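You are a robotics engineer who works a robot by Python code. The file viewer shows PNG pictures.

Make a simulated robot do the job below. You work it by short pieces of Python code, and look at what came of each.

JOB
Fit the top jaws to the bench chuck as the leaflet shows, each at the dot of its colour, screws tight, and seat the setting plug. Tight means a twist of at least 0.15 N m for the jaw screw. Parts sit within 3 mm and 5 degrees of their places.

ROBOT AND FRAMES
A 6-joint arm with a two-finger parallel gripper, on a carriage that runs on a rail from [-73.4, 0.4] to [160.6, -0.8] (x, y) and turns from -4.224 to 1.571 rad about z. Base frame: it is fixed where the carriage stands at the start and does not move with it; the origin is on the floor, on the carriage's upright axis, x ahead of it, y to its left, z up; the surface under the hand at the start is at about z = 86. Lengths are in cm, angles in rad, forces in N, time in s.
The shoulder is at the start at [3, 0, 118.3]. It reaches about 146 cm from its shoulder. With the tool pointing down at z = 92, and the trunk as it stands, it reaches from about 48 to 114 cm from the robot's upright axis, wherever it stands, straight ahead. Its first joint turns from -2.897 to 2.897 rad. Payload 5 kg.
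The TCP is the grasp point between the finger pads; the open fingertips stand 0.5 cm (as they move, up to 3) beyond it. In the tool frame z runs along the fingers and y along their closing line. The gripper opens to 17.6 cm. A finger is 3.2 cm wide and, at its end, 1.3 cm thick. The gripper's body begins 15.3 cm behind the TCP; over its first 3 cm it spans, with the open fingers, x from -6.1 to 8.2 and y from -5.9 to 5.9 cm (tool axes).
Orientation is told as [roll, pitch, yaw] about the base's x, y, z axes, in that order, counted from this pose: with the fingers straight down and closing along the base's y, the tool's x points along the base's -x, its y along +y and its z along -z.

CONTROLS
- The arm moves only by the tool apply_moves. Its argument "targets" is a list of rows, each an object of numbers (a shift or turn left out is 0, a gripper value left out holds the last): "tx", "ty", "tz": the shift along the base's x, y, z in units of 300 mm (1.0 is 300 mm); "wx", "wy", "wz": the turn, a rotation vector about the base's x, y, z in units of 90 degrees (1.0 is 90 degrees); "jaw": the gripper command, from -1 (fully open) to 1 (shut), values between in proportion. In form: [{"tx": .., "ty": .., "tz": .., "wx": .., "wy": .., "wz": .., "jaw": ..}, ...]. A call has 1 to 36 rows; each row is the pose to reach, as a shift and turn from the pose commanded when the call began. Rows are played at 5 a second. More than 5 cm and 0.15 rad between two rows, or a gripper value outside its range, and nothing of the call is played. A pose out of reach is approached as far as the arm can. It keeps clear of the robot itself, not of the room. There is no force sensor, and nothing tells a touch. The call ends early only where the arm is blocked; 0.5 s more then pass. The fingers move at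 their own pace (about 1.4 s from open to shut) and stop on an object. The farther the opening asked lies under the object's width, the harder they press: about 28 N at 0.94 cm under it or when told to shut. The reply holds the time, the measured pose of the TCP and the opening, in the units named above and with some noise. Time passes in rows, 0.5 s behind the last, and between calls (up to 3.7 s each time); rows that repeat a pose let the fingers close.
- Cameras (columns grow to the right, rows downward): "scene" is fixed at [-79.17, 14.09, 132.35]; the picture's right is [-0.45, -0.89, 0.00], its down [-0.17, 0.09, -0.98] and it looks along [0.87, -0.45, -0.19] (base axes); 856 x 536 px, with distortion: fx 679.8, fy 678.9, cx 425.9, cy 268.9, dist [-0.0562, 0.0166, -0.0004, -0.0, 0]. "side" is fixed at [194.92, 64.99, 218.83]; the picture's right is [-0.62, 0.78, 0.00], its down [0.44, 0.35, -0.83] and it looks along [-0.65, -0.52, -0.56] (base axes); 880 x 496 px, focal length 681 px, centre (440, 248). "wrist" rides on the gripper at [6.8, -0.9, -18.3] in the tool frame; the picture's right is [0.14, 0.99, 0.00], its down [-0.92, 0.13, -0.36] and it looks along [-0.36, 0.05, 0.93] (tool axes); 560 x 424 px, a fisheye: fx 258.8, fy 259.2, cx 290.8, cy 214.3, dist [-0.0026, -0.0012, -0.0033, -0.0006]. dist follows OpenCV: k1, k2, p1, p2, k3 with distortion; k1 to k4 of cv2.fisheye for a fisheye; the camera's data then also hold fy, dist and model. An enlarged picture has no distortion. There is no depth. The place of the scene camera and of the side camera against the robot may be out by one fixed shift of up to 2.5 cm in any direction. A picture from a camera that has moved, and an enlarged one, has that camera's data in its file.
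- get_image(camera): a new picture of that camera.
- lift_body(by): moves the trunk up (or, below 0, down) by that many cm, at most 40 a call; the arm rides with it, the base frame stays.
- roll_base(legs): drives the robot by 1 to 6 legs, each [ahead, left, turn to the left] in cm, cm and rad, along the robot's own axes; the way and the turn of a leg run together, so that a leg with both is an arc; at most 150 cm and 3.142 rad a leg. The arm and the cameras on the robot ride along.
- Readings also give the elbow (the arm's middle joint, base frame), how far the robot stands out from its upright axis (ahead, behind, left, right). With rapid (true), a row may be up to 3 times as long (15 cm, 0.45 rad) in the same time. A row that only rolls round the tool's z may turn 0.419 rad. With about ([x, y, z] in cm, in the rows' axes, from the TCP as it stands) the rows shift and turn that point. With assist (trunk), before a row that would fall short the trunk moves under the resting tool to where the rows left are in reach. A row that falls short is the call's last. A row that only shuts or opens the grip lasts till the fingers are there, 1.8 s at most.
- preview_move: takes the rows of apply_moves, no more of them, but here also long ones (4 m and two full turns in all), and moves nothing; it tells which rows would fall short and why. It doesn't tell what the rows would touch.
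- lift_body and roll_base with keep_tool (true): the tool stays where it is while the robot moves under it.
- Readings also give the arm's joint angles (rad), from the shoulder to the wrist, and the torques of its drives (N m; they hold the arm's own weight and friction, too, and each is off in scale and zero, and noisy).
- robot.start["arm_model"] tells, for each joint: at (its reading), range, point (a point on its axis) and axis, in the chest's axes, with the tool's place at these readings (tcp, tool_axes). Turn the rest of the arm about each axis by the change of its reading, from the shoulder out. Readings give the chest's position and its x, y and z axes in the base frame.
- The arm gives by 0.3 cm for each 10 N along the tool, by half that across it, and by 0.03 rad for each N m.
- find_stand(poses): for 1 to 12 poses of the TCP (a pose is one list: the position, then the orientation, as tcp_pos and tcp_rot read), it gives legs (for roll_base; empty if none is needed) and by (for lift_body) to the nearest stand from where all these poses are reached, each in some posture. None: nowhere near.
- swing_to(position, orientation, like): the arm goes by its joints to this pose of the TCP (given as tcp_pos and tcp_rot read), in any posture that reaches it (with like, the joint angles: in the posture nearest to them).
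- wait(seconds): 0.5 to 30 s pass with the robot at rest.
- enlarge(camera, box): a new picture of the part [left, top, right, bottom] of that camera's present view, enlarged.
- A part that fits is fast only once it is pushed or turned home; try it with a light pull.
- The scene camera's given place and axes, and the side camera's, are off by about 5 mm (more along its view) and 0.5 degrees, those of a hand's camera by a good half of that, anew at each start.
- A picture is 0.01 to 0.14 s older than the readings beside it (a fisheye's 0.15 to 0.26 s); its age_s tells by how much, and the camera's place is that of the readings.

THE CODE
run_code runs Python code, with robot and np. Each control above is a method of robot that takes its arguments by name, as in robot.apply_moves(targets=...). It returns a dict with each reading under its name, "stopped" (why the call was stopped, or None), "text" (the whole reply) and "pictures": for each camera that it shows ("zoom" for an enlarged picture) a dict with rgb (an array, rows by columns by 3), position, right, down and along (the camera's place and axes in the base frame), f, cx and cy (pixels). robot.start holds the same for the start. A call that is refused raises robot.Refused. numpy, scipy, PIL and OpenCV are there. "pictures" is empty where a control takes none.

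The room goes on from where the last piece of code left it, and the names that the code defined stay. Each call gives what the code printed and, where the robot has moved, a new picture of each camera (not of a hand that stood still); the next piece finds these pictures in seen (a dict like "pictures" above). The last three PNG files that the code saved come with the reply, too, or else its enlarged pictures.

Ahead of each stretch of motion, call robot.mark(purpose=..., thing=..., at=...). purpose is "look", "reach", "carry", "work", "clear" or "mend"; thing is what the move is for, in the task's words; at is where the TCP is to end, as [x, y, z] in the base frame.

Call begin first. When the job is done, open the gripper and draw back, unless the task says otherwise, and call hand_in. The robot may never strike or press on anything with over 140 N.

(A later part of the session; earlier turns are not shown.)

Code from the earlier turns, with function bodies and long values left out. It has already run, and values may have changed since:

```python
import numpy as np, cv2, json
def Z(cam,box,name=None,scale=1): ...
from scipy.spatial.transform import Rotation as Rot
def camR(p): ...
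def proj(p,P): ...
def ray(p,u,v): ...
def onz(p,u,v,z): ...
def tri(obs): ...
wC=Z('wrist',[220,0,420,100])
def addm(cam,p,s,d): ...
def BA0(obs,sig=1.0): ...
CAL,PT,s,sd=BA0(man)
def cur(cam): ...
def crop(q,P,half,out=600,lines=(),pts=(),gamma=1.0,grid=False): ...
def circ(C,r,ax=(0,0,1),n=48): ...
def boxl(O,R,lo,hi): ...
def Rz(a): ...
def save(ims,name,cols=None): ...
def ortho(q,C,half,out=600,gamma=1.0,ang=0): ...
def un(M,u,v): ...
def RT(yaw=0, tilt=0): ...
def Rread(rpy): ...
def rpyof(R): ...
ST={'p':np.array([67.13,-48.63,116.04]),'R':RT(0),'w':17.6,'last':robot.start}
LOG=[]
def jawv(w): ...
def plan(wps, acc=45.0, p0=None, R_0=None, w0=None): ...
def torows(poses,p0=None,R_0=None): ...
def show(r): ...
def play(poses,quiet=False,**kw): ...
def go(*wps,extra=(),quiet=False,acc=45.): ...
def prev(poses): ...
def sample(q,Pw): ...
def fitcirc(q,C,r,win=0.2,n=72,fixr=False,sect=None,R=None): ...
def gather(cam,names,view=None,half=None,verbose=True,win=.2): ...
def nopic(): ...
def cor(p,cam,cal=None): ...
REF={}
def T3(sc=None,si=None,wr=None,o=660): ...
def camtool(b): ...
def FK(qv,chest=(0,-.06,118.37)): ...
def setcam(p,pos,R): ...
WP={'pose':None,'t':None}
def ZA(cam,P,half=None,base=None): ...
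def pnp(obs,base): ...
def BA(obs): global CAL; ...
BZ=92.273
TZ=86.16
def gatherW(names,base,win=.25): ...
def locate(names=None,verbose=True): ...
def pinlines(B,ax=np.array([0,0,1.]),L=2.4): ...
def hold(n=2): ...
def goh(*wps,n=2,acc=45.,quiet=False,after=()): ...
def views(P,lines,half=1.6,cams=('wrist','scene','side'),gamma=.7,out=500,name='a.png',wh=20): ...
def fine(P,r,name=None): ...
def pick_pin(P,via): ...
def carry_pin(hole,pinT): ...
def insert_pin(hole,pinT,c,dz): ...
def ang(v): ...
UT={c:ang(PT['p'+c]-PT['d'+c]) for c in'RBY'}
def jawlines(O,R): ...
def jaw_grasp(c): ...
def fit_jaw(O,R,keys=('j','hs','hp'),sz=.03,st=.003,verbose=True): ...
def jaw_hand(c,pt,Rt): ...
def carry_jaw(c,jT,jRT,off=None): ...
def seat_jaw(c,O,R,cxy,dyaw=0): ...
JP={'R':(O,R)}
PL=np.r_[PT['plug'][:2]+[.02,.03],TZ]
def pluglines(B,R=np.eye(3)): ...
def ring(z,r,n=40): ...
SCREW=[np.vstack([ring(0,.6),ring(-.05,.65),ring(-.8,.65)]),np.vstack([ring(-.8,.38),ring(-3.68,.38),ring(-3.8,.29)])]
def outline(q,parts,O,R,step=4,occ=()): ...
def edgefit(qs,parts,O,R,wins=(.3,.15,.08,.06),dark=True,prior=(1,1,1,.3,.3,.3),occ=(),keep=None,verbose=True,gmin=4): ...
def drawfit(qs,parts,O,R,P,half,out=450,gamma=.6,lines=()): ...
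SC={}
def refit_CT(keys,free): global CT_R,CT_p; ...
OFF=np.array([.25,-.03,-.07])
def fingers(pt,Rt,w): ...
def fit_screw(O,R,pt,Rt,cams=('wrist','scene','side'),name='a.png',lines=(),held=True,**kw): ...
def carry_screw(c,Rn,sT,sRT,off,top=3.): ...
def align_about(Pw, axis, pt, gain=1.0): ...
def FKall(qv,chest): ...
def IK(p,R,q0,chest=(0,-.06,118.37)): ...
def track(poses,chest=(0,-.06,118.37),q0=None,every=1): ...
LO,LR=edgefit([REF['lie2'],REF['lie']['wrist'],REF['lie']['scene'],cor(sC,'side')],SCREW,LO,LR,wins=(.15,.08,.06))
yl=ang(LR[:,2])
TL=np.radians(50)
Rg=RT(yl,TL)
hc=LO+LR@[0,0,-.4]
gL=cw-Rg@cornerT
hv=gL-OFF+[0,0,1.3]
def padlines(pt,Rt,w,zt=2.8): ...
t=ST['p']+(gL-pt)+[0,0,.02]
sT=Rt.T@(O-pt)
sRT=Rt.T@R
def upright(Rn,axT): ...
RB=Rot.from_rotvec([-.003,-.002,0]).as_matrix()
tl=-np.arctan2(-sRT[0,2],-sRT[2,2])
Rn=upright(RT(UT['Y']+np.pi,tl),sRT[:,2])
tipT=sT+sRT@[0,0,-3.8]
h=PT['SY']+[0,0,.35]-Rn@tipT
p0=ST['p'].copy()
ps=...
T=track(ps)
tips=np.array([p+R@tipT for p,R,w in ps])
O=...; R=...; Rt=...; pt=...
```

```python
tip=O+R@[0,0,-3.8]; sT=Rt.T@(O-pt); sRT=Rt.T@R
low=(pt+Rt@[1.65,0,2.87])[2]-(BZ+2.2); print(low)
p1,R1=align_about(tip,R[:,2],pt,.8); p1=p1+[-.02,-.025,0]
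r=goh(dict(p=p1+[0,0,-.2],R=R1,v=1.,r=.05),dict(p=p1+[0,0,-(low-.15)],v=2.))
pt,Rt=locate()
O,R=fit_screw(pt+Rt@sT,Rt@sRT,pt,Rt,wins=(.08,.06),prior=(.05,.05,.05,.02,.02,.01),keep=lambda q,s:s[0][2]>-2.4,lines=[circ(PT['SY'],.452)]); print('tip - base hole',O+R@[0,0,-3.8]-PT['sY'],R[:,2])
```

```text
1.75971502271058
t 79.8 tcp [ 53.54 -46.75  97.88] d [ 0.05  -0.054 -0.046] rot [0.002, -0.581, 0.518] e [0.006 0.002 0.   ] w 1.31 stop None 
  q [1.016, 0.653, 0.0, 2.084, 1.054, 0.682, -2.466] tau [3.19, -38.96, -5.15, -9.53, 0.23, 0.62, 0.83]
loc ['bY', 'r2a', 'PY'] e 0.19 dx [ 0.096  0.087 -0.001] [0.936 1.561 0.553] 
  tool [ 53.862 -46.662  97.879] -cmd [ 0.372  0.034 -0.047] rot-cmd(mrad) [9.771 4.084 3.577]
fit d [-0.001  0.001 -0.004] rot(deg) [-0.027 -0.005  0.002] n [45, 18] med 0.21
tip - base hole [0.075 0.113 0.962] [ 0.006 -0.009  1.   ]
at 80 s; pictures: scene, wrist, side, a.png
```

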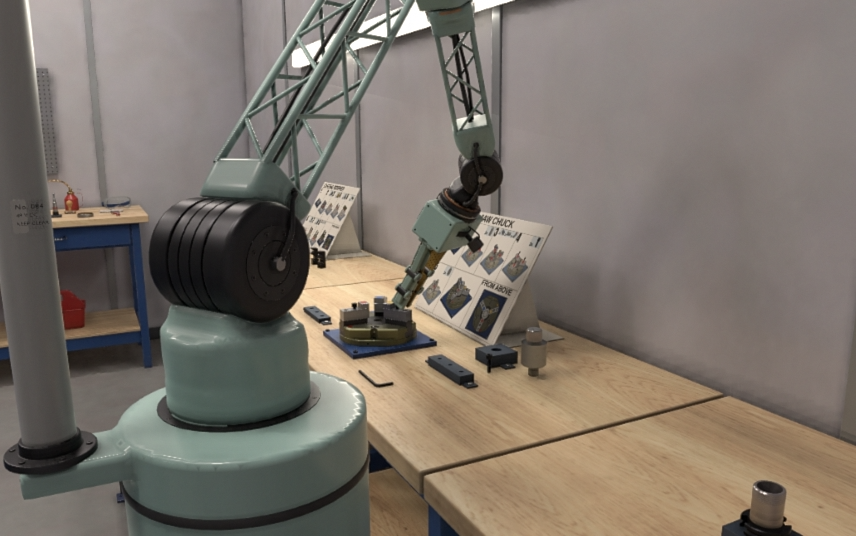

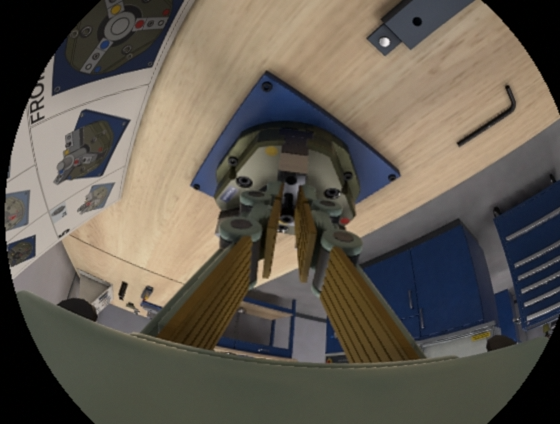

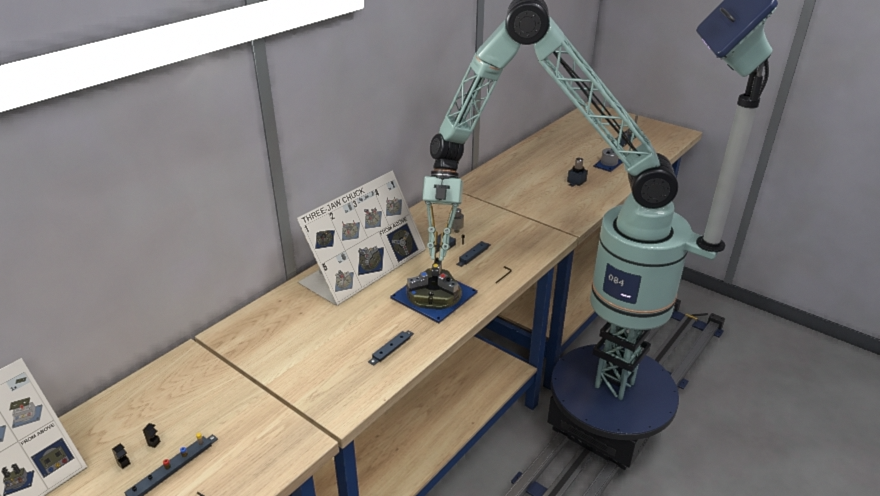

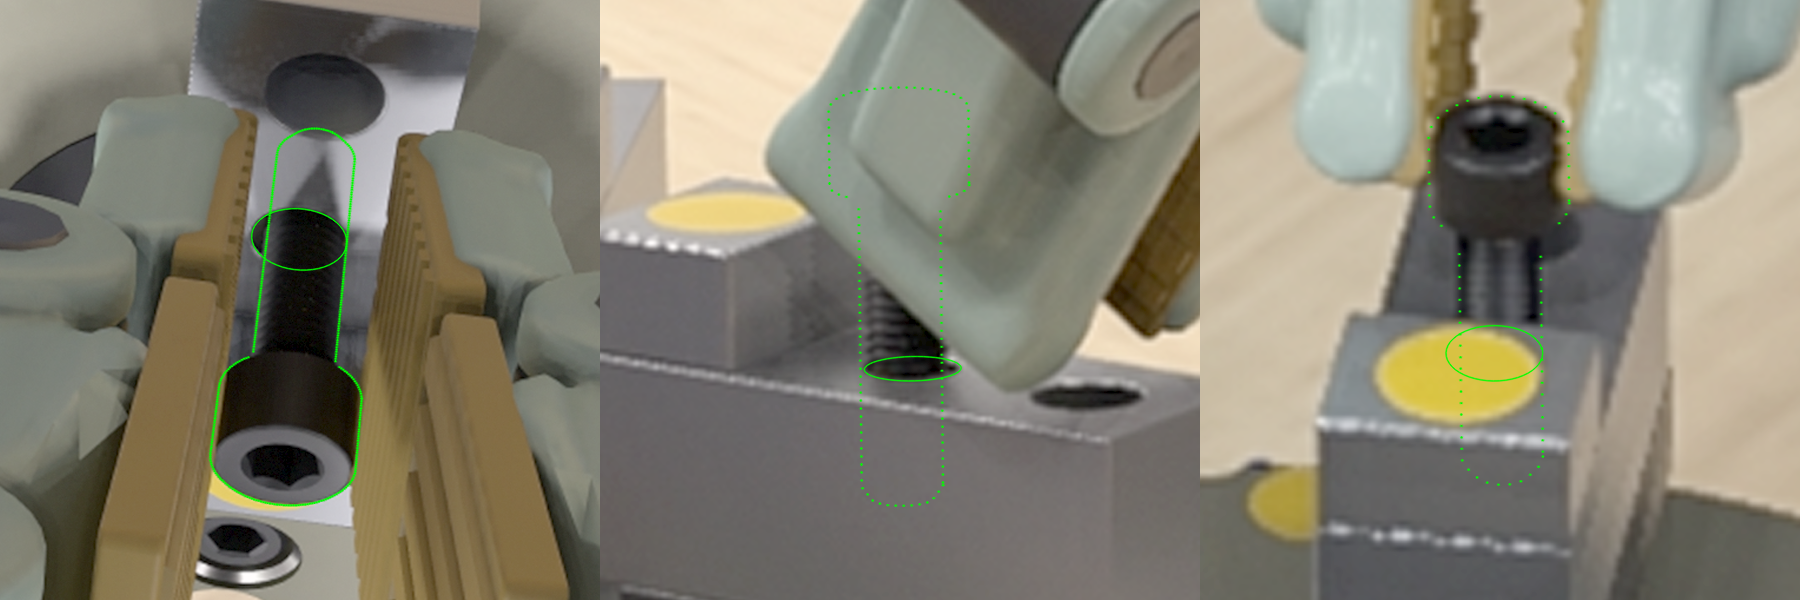

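```python
p1=ST['p']+[-.09,-.10,-.03]; Rn=ST['R']
r=play([(ST['p']+[-.045,-.05,0],Rn,0.),(p1,Rn,0.),(p1,Rn,1.2),(p1,Rn,2.8),(p1,Rn,2.8)])
pt,Rt=locate()
def seat_fit(c,z0=3.56,cams=('wrist','scene','side'),w=2.8,name='a.png',hand=True,wins=(.3,.15,.08,.06)):
    O=PT['s'+c]+[0,0,z0]; pt,Rt=WP['tool']
    qs=[ZA(k,O-[0,0,.6],half=20 if k=='wrist' else None) for k in cams]
    Oc,Rc=JP[c]; occ=[Oc+np.array([[x,y,z] for x in(-5,-3.2) for y in(-1.2,1.2) for z in(2.2,3.4)])@Rc.T]
    def keep(q,s):
        if s[0][2]<-.85: return False
        if (q['position']-O)[:2]@Rc[:2,0]<0 and cv2.pointPolygonTest(cv2.convexHull(proj(q,occ[0]).astype(np.float32)),(float(s[1][0]),float(s[1][1])),True)>-2: return False
        return True
    O,R=edgefit(qs,SCREW,O,np.eye(3),wins=wins,prior=(.2,.2,1,.01,.01,.01),keep=keep,occ=fingers(pt,Rt,w) if hand else ())
    print(c,'head top - base hole',O-PT['s'+c],'gap',O[2]-BZ-3.0)
    ims=drawfit(qs,SCREW,O,R,O-[0,0,.6],2.,out=500)
    if name: save(ims,name)
    return O,ims
O,_=seat_fit('Y')
```

```text
t 80.9 tcp [ 53.44 -46.9   97.79] d [ 0.04  -0.104 -0.106] rot [0.002, -0.581, 0.518] e [0.006 0.002 0.   ] w 2.79 stop None 
  q [1.016, 0.653, 0.0, 2.082, 1.052, 0.684, -2.464] tau [2.62, -38.25, -2.75, -11.4, 0.99, 0.27, 0.83]
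loc ['bY', 'r2a', 'JY', 'PY', 'JR'] e 0.66 dx [ 0.017  0.056 -0.069] [ 2.125 -0.709  1.377] 
  tool [ 53.711 -46.813  97.895] -cmd [ 0.31  -0.017 -0.001] rot-cmd(mrad) [9.837 1.512 2.793]
fit d [-0.117 -0.058 -0.155] rot(deg) [-0.013 -0.013 -0.005] n [34, 26] med 0.77
Y head top - base hole [-0.117 -0.058  3.405] gap 0.4047389983027898
at 81 s; pictures: scene, wrist, side, a.png
```

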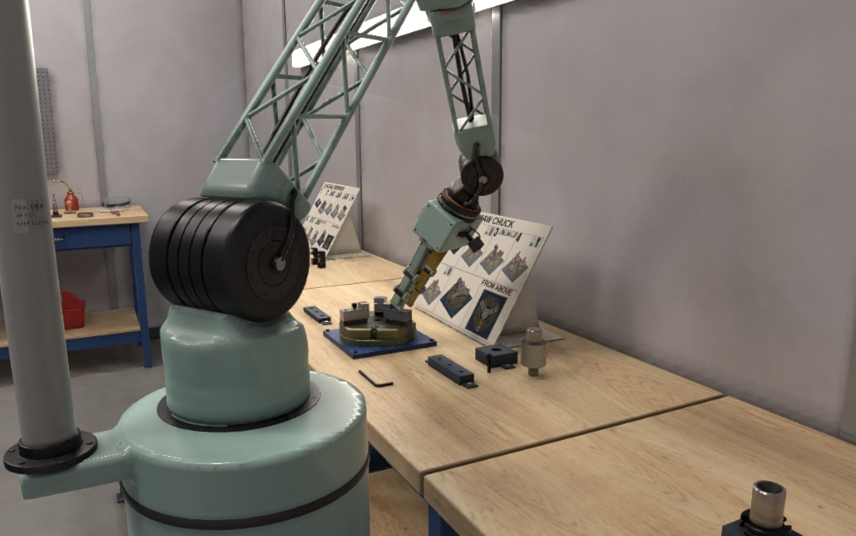

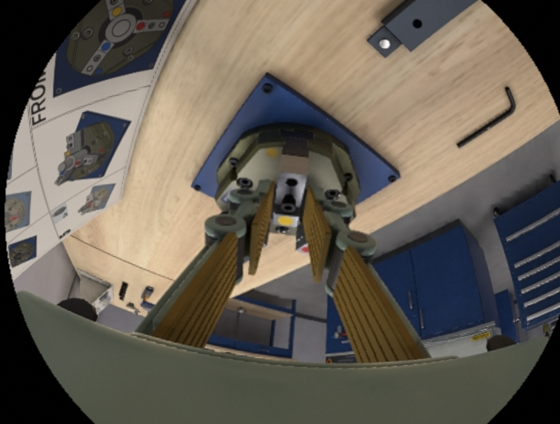

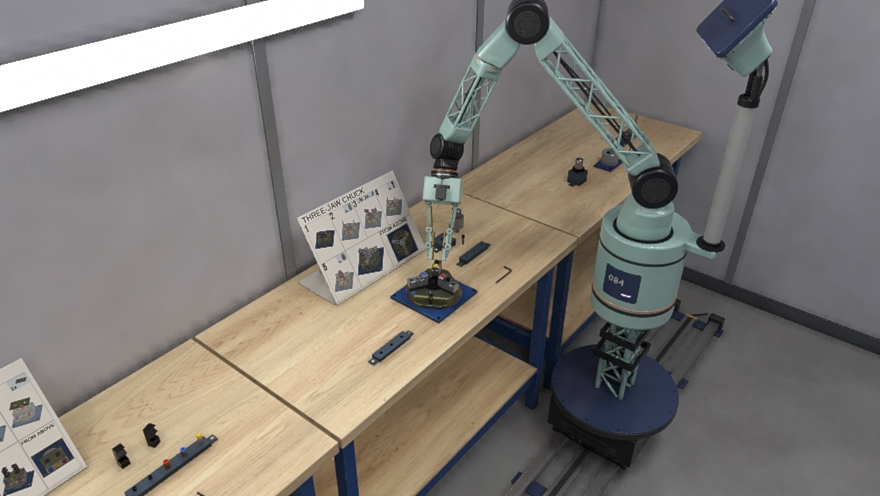

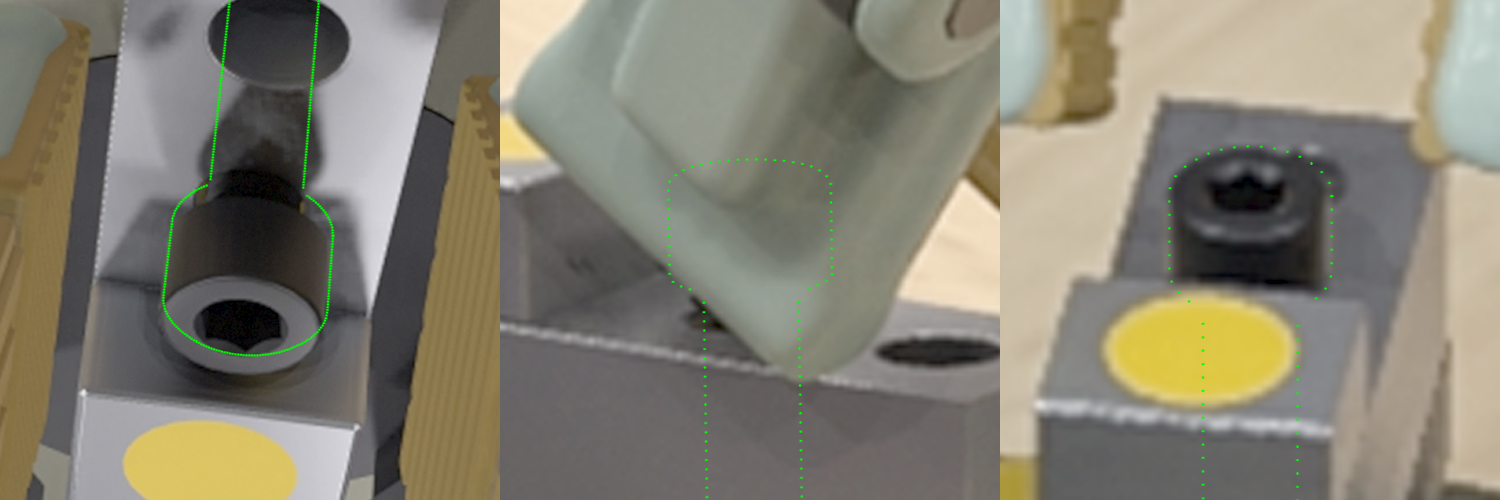

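```python
p0=ST['p'].copy(); Rg=RT(0); sT=np.array([.8,0,2.8-.7]); g=SC['scr2']-Rg@sT; off=np.array([.22,-.08,-.03])
robot.mark(purpose='reach',thing='jaw screw',at=[float(t) for t in g])
ps=plan([dict(p=p0-ST['R'][:,2]*3+[0,0,1.5],r=2.,v=12),dict(p=np.r_[(g-off)[:2],101.],R=Rg,r=4,om=.55,v=18),dict(p=g-off,v=8)])
T=track(ps); print(len(ps),np.abs(np.diff(T[:,:7],axis=0)).max(0),T[:,-1].min())
r=play(ps+[(ps[-1][0],ps[-1][1],0.)]*2)
pt,Rt=locate()
O,R=fit_screw(SC['scr2'],np.eye(3),pt,Rt,wins=(.15,.08,.06),prior=(.3,.3,.1,.03,.03,.01),name='b.png'); sT=Rt.T@(O-pt); sRT=Rt.T@R; print(sT,sRT[:,2])
_,i1=seat_fit('Y',cams=('scene','side'),name=None,w=1.3); _,i2=seat_fit('R',cams=('scene','side'),name=None,w=1.3); save(i1+i2,'c.png')
REF['plugw2']=ZA('wrist',PL+[0,0,6],half=70)
if 1.05<r['grip_width']<1.4: O,R=carry_screw('B',RB@upright(RT(UT['B']),sRT[:,2]),sT,sRT,np.array([.25,-.05,-.1]),top=3.3)
```

```text
15 [0.015 0.036 0.    0.02  0.167 0.057 0.211] 0.3662724574947922
t 85.2 tcp [ 31.23 -53.7   92.09] d [ 0.072 -0.003 -0.027] rot [0.004, 0.002, 0.003] e [0.004 0.002 0.003] w 1.15 stop None 
  q [1.087, 0.621, 0.0, 2.194, 0.003, 0.33, -1.093] tau [2.19, -37.48, -4.49, -8.11, -0.14, -0.69, 0.97]
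loc ['r2b', 'r2c'] e -1.00 dx [0. 0. 0.] [0. 0. 0.] 
  tool [ 31.34  -53.815  92.112] -cmd [ 0.182 -0.119 -0.004] rot-cmd(mrad) [10.42   0.704  2.232]
fit d [-0.063  0.065  0.022] rot(deg) [-1.229 -0.229 -0.007] n [33, 76, 20] med 0.52
[0.823 0.084 2.106] [ 0.005  0.032 -0.999]
fit d [ 0.018 -0.003 -0.074] rot(deg) [-0.001  0.116 -0.014] n [42, 28] med 0.68
Y head top - base hole [ 0.018 -0.003  3.486] gap 0.48631855122218326
fit d [ 0.009 -0.01  -0.07 ] rot(deg) [0.026 0.089 0.006] n [45, 34] med 0.60
R head top - base hole [ 0.009 -0.01   3.49 ] gap 0.4898510029654375
t 88.9 tcp [ 65.86 -46.15 100.56] d [ 0.094 -0.022 -0.213] rot [0.031, -0.001, -0.531] e [-0.001 -0.002 -0.001] w 1.15 stop None 
  q [0.648, 0.67, 0.0, 1.756, 0.049, 0.721, -0.155] tau [2.61, -44.48, -3.96, -12.75, 0.12, -0.27, 0.72]
loc ['bY', 'bR', 'r1a', 'r1b', 'r1c', 'blk', 'JB', 'JY', 'PB', 'PY', 'JR', 'PR'] e 0.95 dx [0.074 0.217 0.082] [1.619 4.335 2.205] 
  tool [ 66.006 -46.147 100.641] -cmd [ 0.24  -0.018 -0.132] rot-cmd(mrad) [ 2.652 -5.415  1.156]
fit d [-0.125 -0.041 -0.026] rot(deg) [0.355 0.155 0.007] n [52, 66, 26] med 0.86
tip-hole [-0.114  0.029  0.24 ] pred [0.022 0.047 0.266] axis [-0.005 -0.006  1.   ]
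at 89 s; pictures: scene, wrist, side, b.png, c.png, a.png
```

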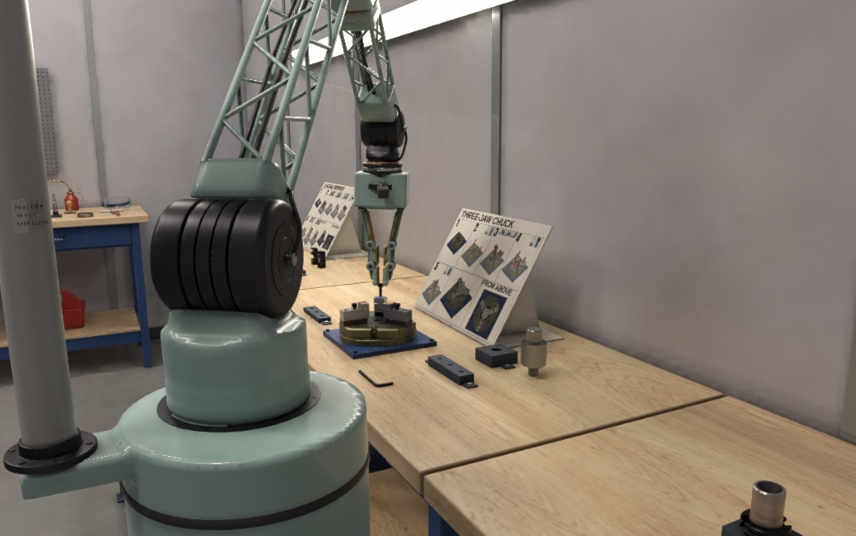

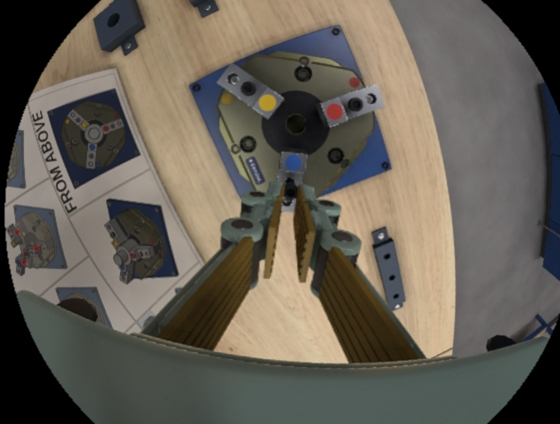

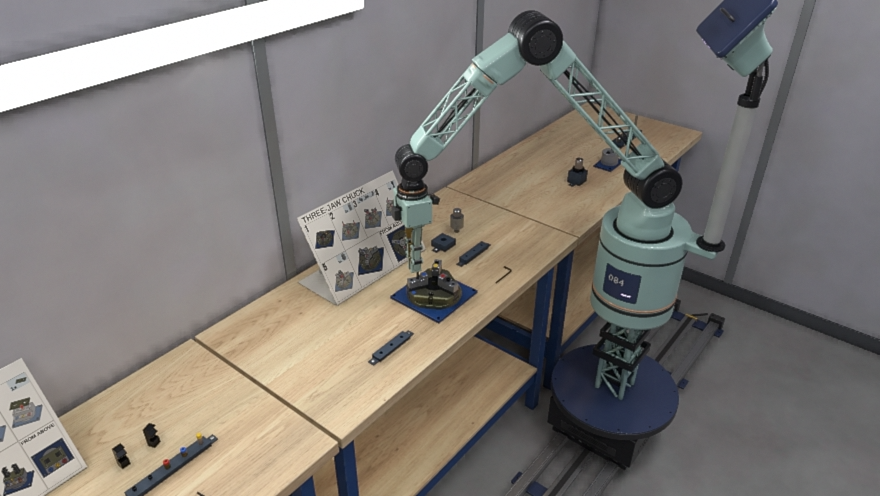

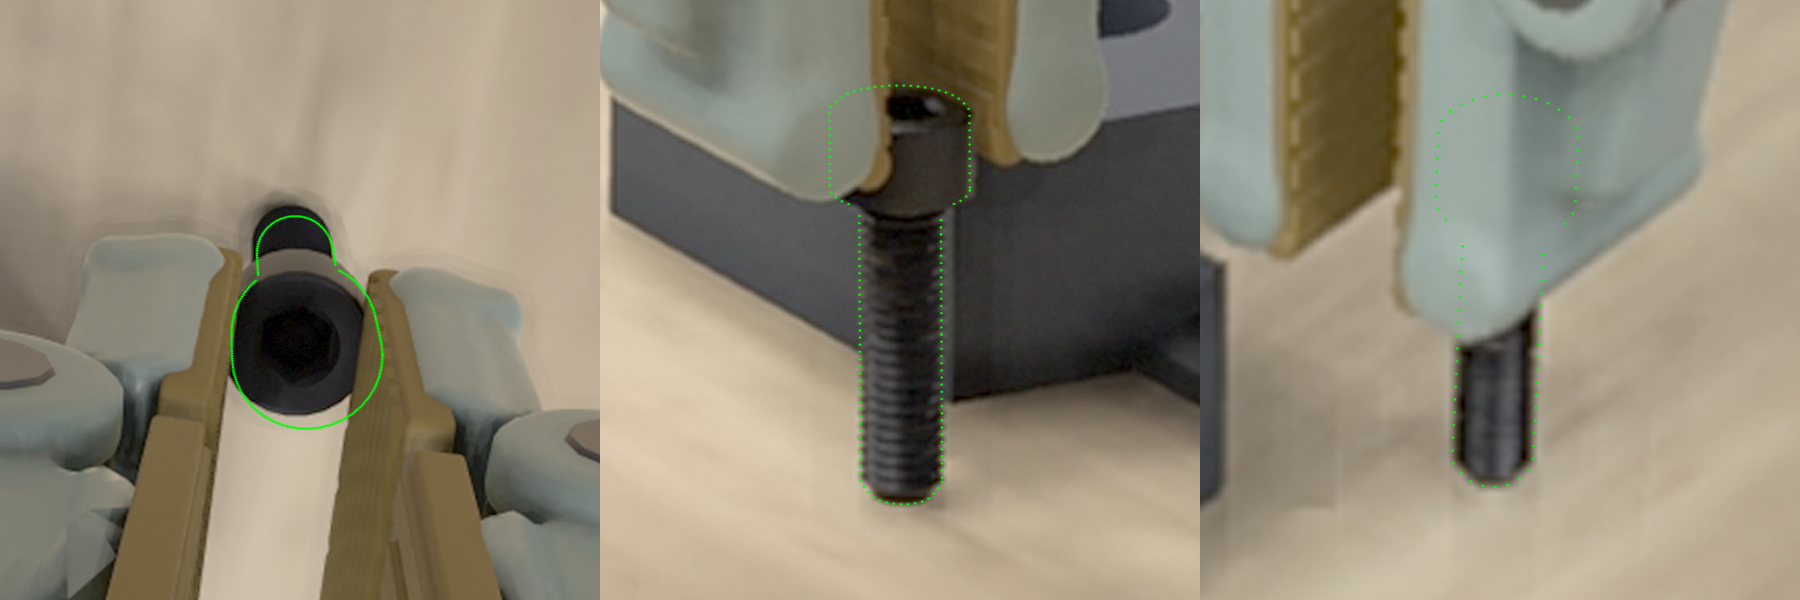

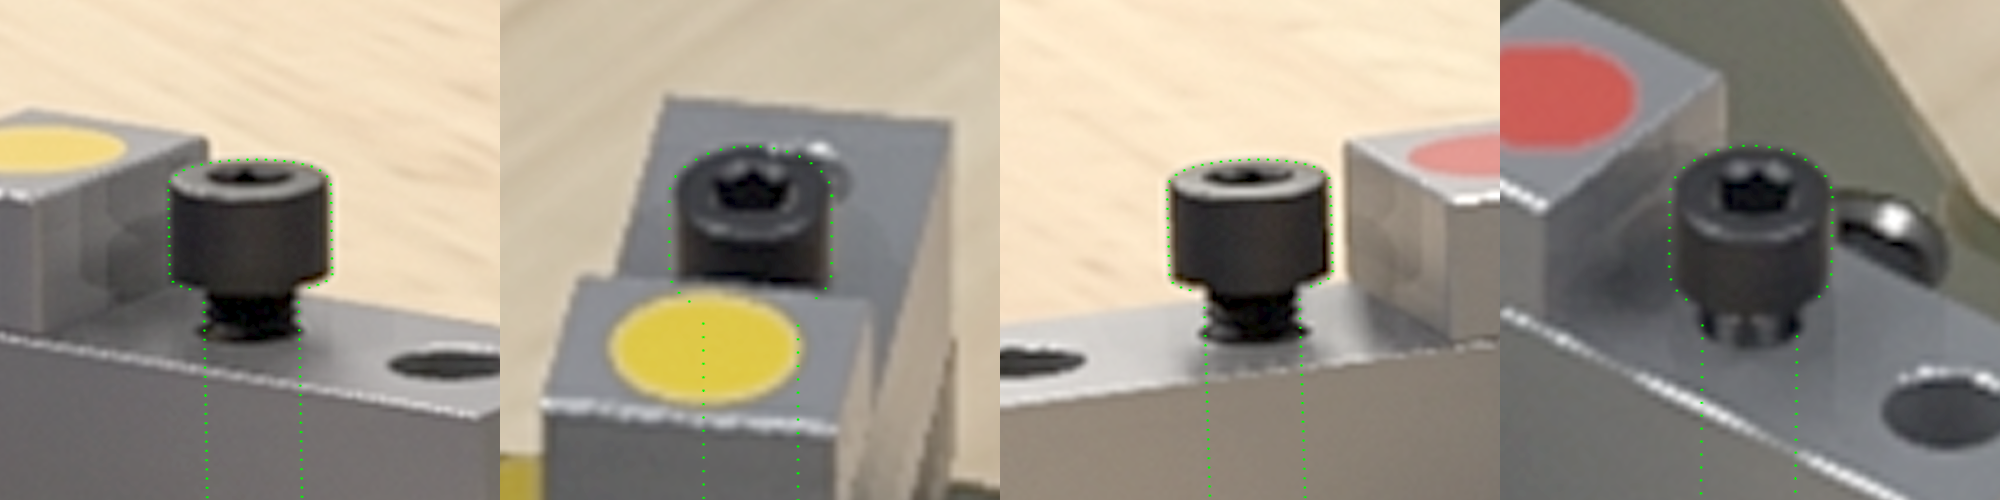

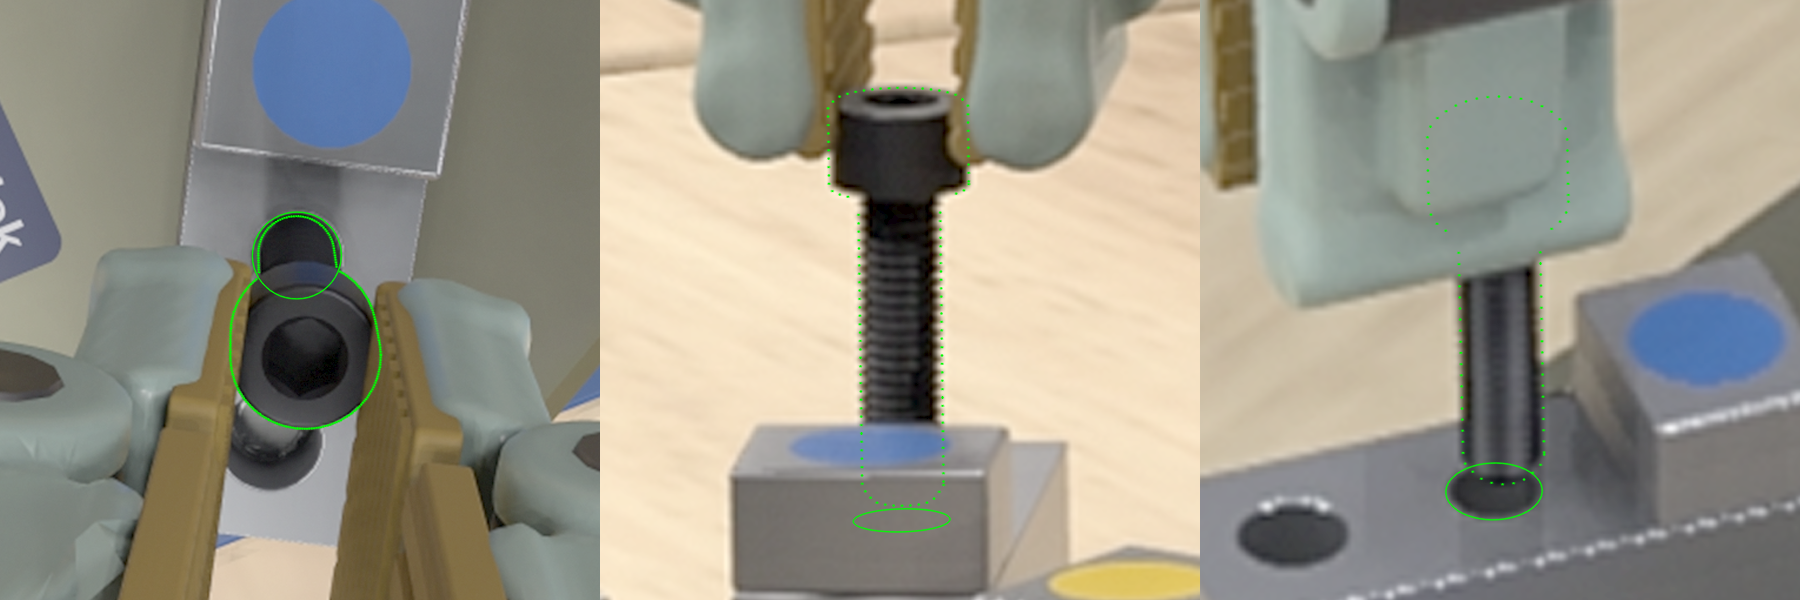

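```python
pt,Rt=WP['tool']; tip=O+R@[0,0,-3.8]; sT=Rt.T@(O-pt); sRT=Rt.T@R
p1=ST['p']+[.10,-.03,0]
r=goh(dict(p=p1+[0,0,-.1],v=.8,r=.04),dict(p=p1+[0,0,-1.],v=2.5,r=.3),dict(p=p1+[.05,-.02,-.24-2.2-.3-.15],v=2.5))
pt,Rt=locate()
O=pt+Rt@sT; R=Rt@sRT; print('tip - base hole',O+R@[0,0,-3.8]-PT['sB'],R[:,2])
qs=[ZA(c,O-[0,0,1],half=22 if c=='wrist' else None) for c in('wrist','scene','side')]; save(drawfit(qs,SCREW,O,R,O-[0,0,1],2.8,out=600),'a.png')
ims=[]
for c in'RY':
    P=PT['s'+c]+[0,0,3.49]; q=ZA('wrist',P,half=20); ims+=[ortho(q,P,.8,450,gamma=.4),crop(q,P,.9,450,gamma=.4)]
save(ims,'b.png')
```

```text
t 90.7 tcp [ 66.08 -46.16  97.78] d [ 0.164  0.018 -0.103] rot [0.033, 0.0, -0.531] e [ 0.002 -0.003 -0.001] w 1.15 stop None 
  q [0.646, 0.702, 0.0, 1.765, 0.051, 0.682, -0.157] tau [4.34, -42.31, -4.86, -17.1, -0.02, -0.81, 0.75]
loc ['bY', 'bR', 'r1a', 'r1b', 'r1c', 'blk', 'JY', 'PB', 'PY', 'JR', 'PR'] e 0.55 dx [0.156 0.037 0.084] [0.477 3.567 2.211] 
  tool [ 66.208 -46.173  97.902] -cmd [0.291 0.005 0.018] rot-cmd(mrad) [ 1.218 -3.231  0.968]
tip - base hole [ 0.014  0.018 -0.3  ] [-0.003 -0.004  1.   ]
at 91 s; pictures: scene, wrist, side, a.png, b.png
```

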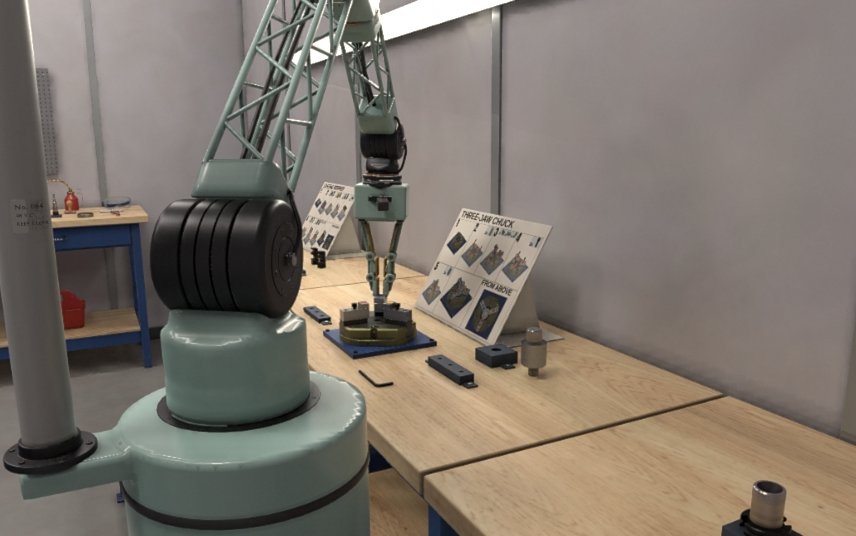

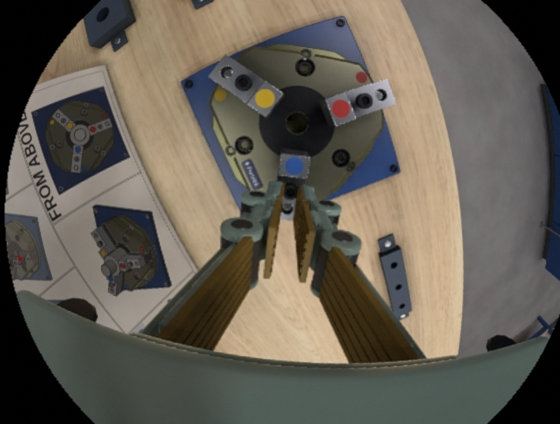

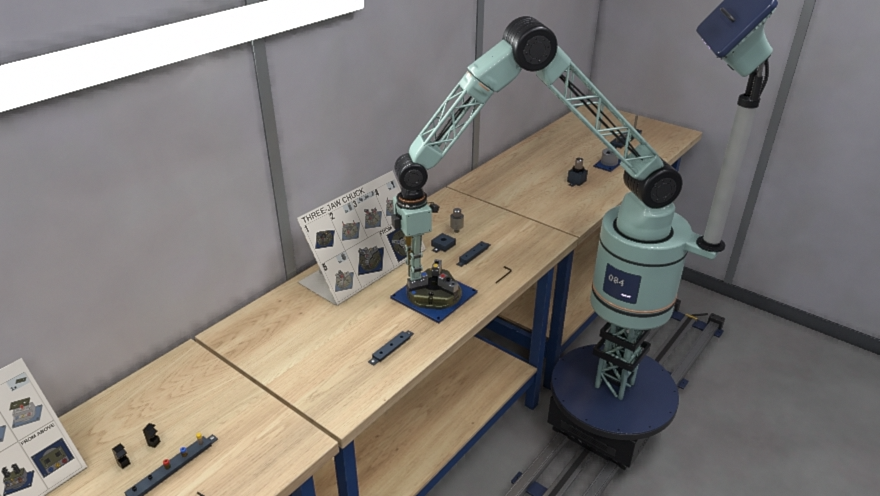

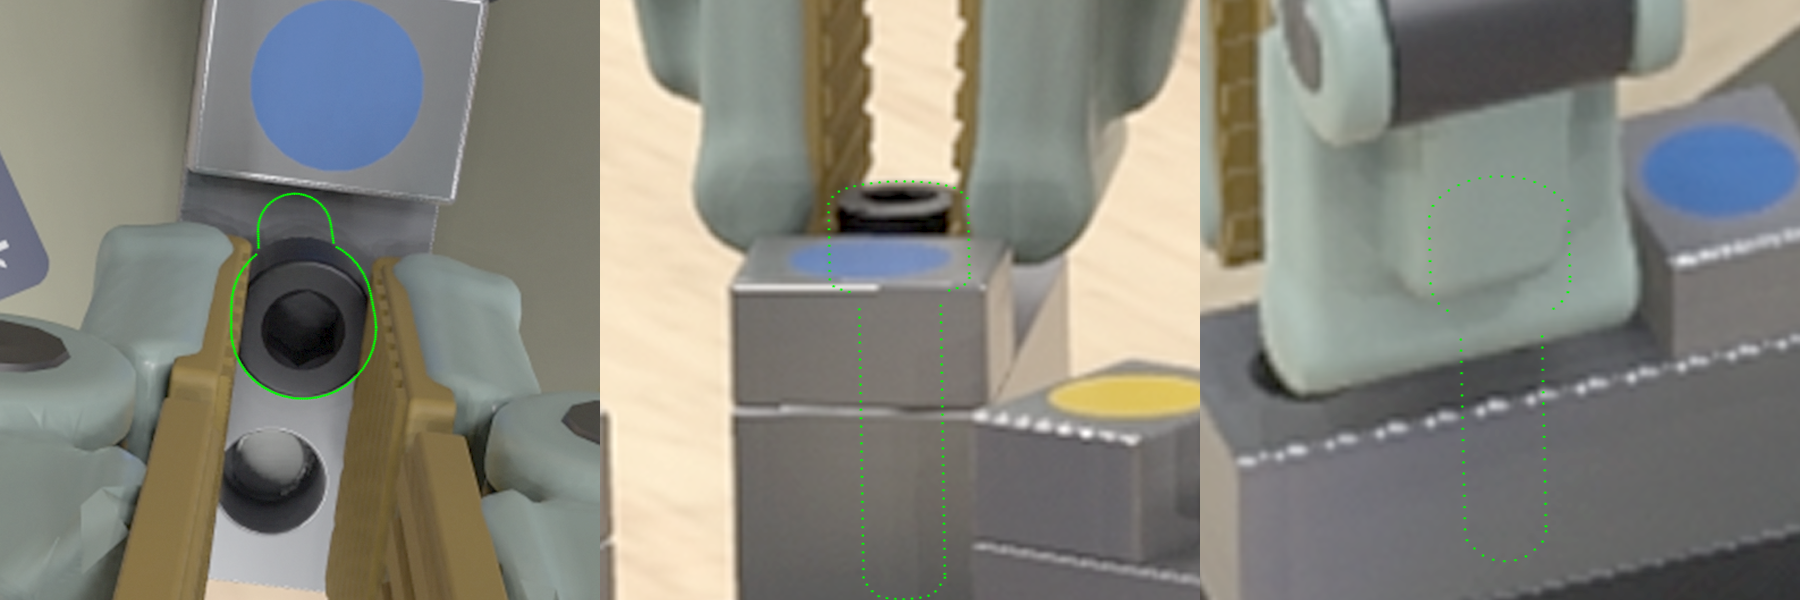

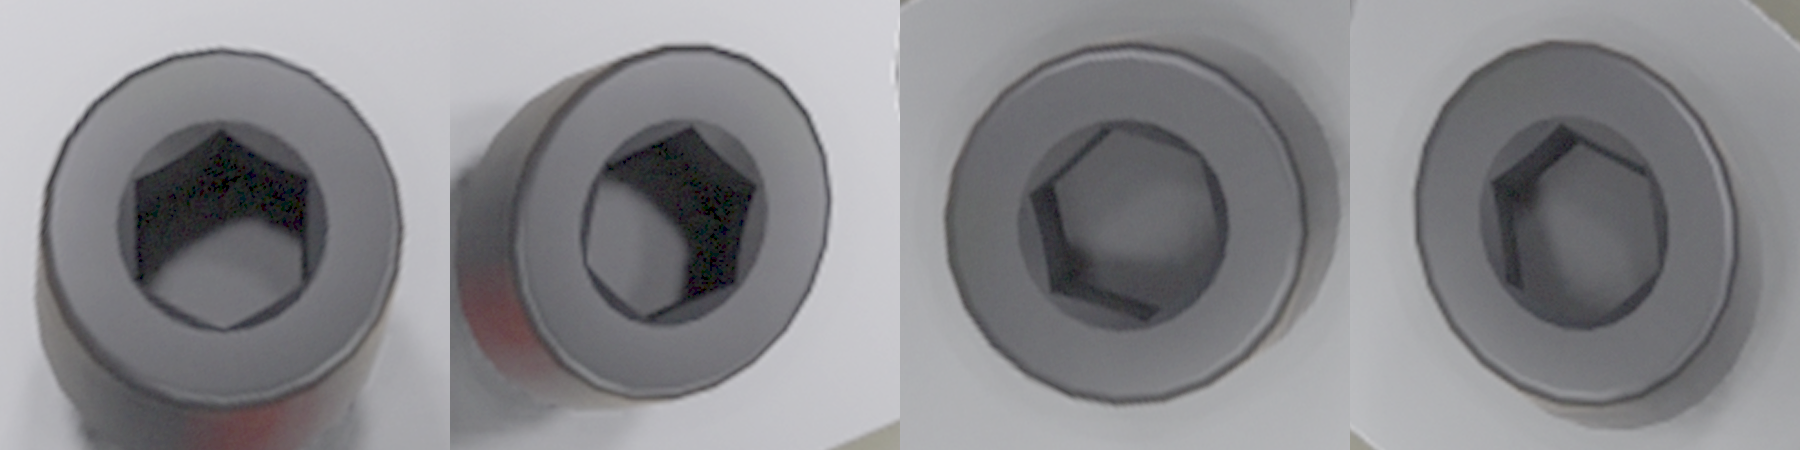

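```python
def keyparts(L1=9.15,L2=3.15,rb=.85,rc=.346):
    t=np.arange(6)*np.pi/3; hx=np.c_[rc*np.cos(t),rc*np.sin(t)]
    def sec(c,n): return np.array(c)+np.outer(hx[:,0],n)+np.outer(hx[:,1],[0,1,0])
    S=[sec([0,0,-L1],[1,0,0])]
    for a in np.linspace(0,np.pi/2,5): S.append(sec([rb-rb*np.cos(a),0,-rb+rb*np.sin(a)],[np.cos(a),0,-np.sin(a)]))
    S.append(sec([L2,0,0],[0,0,-1]))
    return [np.vstack([a,b]) for a,b in zip(S[:-1],S[1:])]
KO=np.array([33.44,-31.0,TZ+.3]); KR=Rz(-.015)@np.array([[0,-1,0],[0,0,1],[-1,0,0]],float).T; print(np.linalg.det(KR))
KR[:,1]=np.cross(KR[:,2],KR[:,0])
qs=[REF['key2'],cor(wC,'wrist'),ZA('scene',PT['keym']),ZA('side',PT['keym'])]
L1,L2=9.15,3.15
for it in range(3):
    KEY=keyparts(L1,L2); KO,KR=edgefit(qs,KEY,KO,KR,wins=(.2,.1,.06),keep=lambda q,s: s[0][2]>-L1+.3 and s[0][0]<L2-.3)
    a,_=edgefit(qs,KEY,KO,KR,wins=(.2,.1,.06),keep=lambda q,s: s[0][2]<-L1+1.,prior=(1,1,1,1e-4,1e-4,1e-4),verbose=False); L1-=(KR.T@(a-KO))[2]
    a,_=edgefit(qs,KEY,KO,KR,wins=(.2,.1,.06),keep=lambda q,s: s[0][0]>L2-1.,prior=(1,1,1,1e-4,1e-4,1e-4),verbose=False); L2+=(KR.T@(a-KO))[0]
    print(L1,L2)
KEY=keyparts(L1,L2); print(KO,KR)
save(drawfit(qs,KEY,KO,KR,KO+KR@[1,0,-4.5],6,out=800),'a.png',2)
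KO0,KR0=KO.copy(),KR.copy()
```

```text
1.0000000000000002
fit d [0.055 0.055 0.011] rot(deg) [ 0.075 -0.04  -0.355] n [335, 160, 182, 131] med 0.52
9.135727411542446 3.2398296586536968
fit d [ 0. -0. -0.] rot(deg) [-0.007 -0.002  0.   ] n [337, 159, 183, 134] med 0.51
9.135553108566993 3.238419496591515
fit d [ 0. -0.  0.] rot(deg) [0.003 0.    0.   ] n [337, 159, 183, 133] med 0.51
9.135511469282203 3.238501687494986
[ 33.495 -30.945  86.471] [[-0.021 -0.001 -1.   ]
 [-1.    -0.001  0.021]
 [-0.001  1.    -0.001]]
at 91 s; pictures: a.png
```

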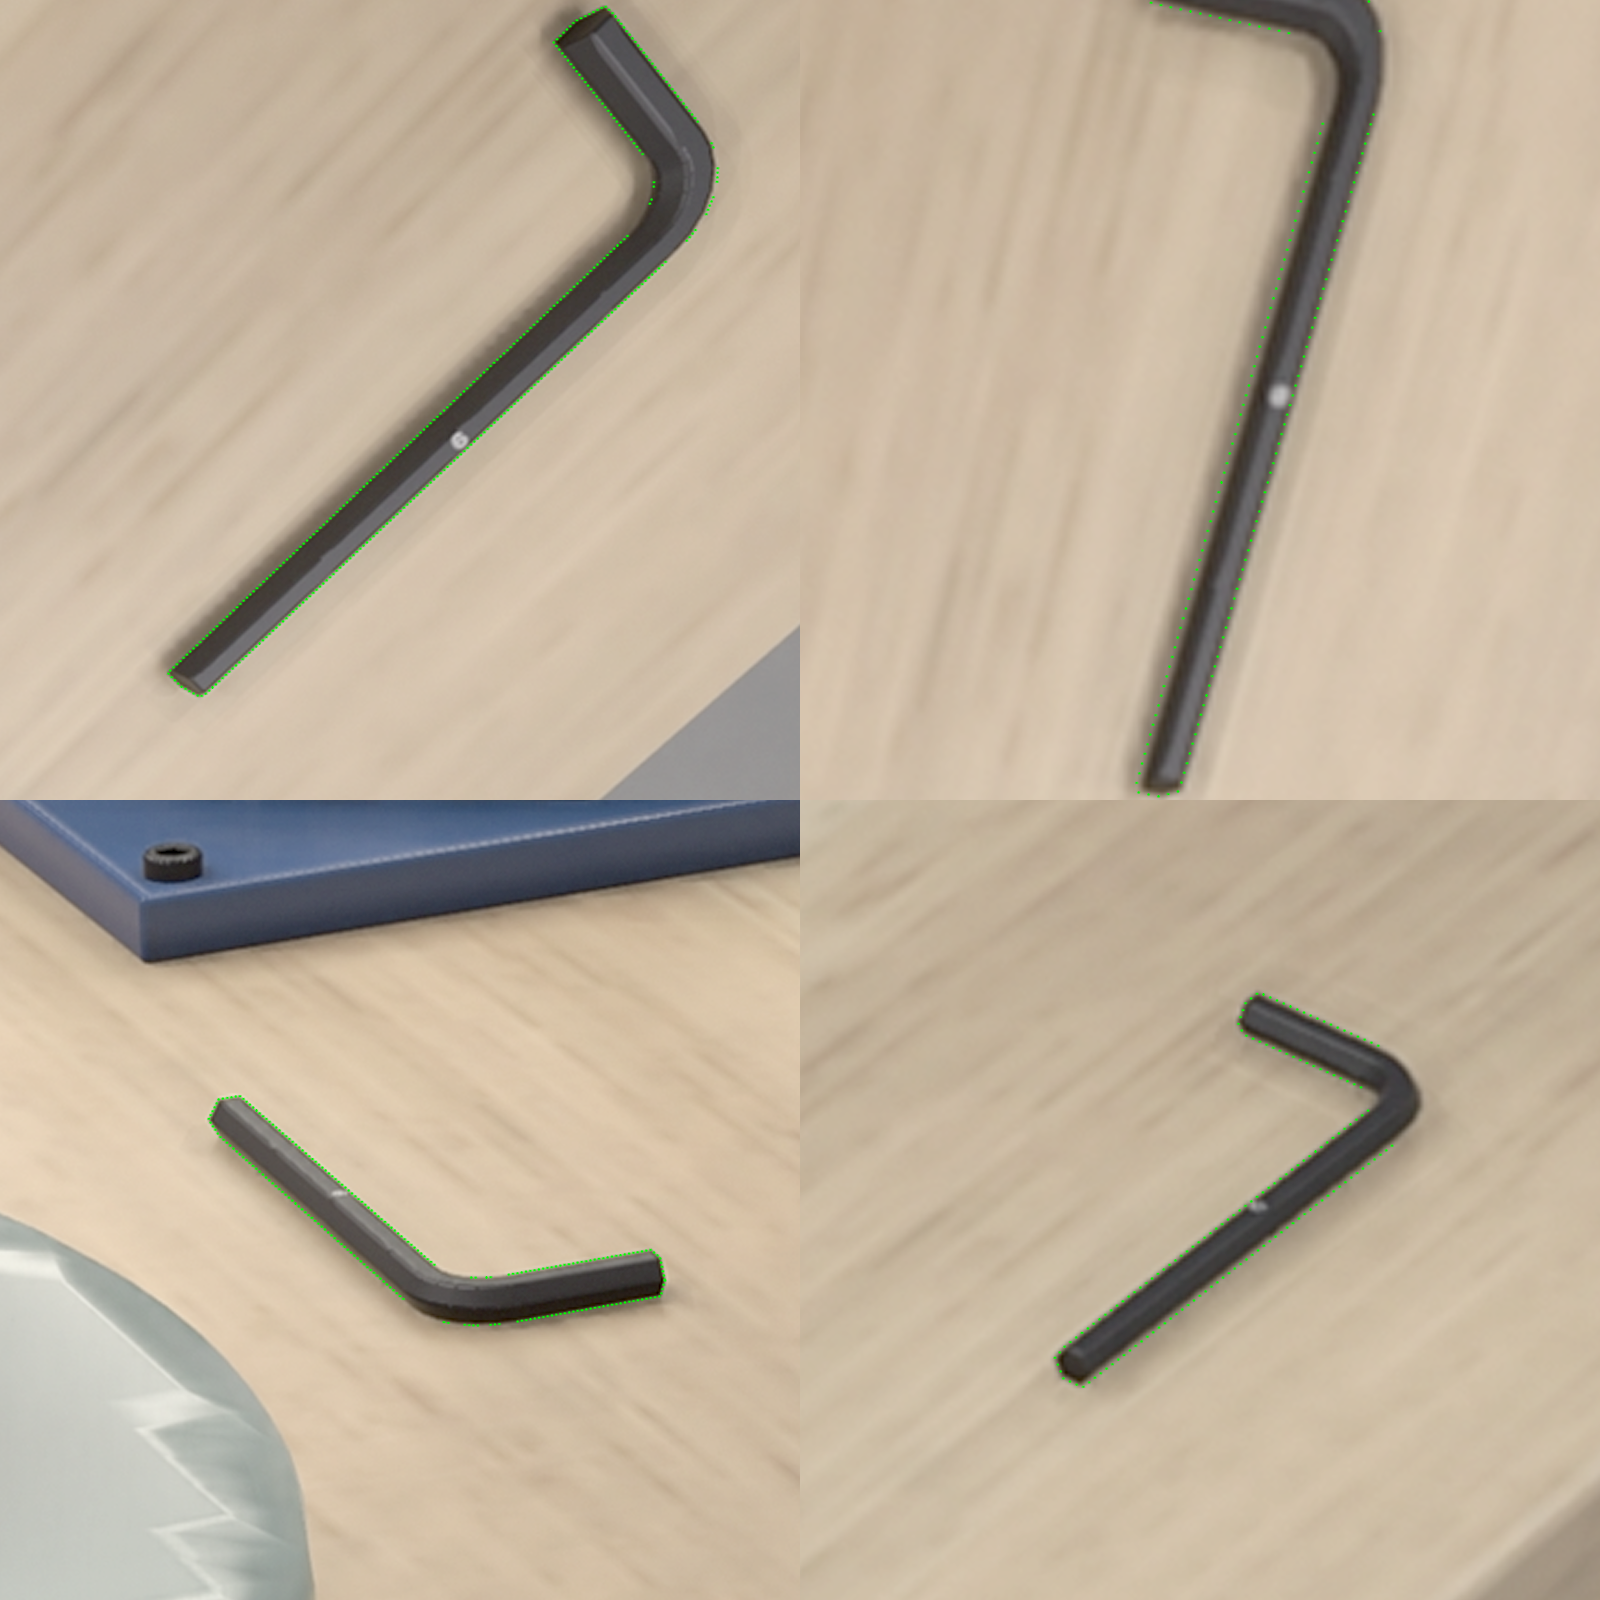

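```python
TK=np.radians(18); yk=ang(-KR0[:,2]); RK=RT(yk,-TK)
cwK=KO0+KR0@[0,0,-2.7]; cwK[2]=TZ+.05; gK=cwK-RK@[1.6,0,2.82]; print(gK,RK[:,2])
kT0=RK.T@(KO0-gK); kRT0=RK.T@KR0
# pose at the rack
RR=upright(RT(np.pi/2,np.pi/2-TK),kRT0[:,2]); hR=PT['r2a']+[0,0,.4]-RR@(kT0+kRT0@[0,0,-L1]); print(hR,RR[:,2],(RR@kRT0)[:,0])
CH=np.array([-12,0,118.37]); q,e,m=IK(gK,RK,ST['last']['joint angles'],CH); print(q,e,m)
ps=plan([dict(p=gK+[0,0,5],r=2.5,v=10),dict(p=np.array([40,-39,101.]),R=RT(np.radians(40),np.radians(20)),r=5,om=.55,v=16),dict(p=hR+[0,0,3.5],R=RR,r=2.2,om=.55,v=14),dict(p=hR,v=5)],p0=gK,R_0=RK,w0=0)
T=track(ps,CH,q); print(len(ps),np.abs(np.diff(T[:,:7],axis=0)).max(0),T[:,-1].min(),T[-1])
if m>.03 and T[:,-1].min()>.03:
    p0=ST['p'].copy(); Rn=ST['R']
    robot.mark(purpose='clear',thing='jaw screw',at=[66.2,-46.2,103.])
    ps=[(p0+[0,0,.08],Rn,1.5),(p0+[0,0,.1],Rn,2.6)]; ps+=plan([dict(p=p0+[0,0,5.5],v=14)],p0=p0+[0,0,.1],w0=2.6)
    r=play(ps); c0=np.array(r['chest position'])
    robot.mark(purpose='reach',thing='hex key',at=[float(t) for t in gK])
    r=robot.roll_base(legs=[[-12,0,0]]); ST['last']=r; print(r['text']); c1=np.array(r['chest position']); ST['p']=ST['p']+(c1-c0); show(r); LOG.append((ST['p'].copy(),ST['R'].copy(),ST['w'],{k:v for k,v in r.items() if k!='pictures'}))
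    CH=c1; pt,Rt=locate()
```

```text
[ 36.845 -31.016  89.386] [ 0.309 -0.007 -0.951]
[ 38.007 -43.825  94.243] [-0.    -0.951 -0.308] [ 1.    -0.001  0.   ]
[ 0.714  0.634  0.     2.498 -0.712 -0.307  0.02 ] 5.919047507794676e-14 0.06729669898922452
25 [0.031 0.063 0.    0.058 0.862 0.105 0.805] -2.174174947755018 [ 0.253  0.975  0.     2.427 -5.037 -1.332  3.401  0.    -2.174]
at 91 s; pictures: none, as the robot has not moved
```

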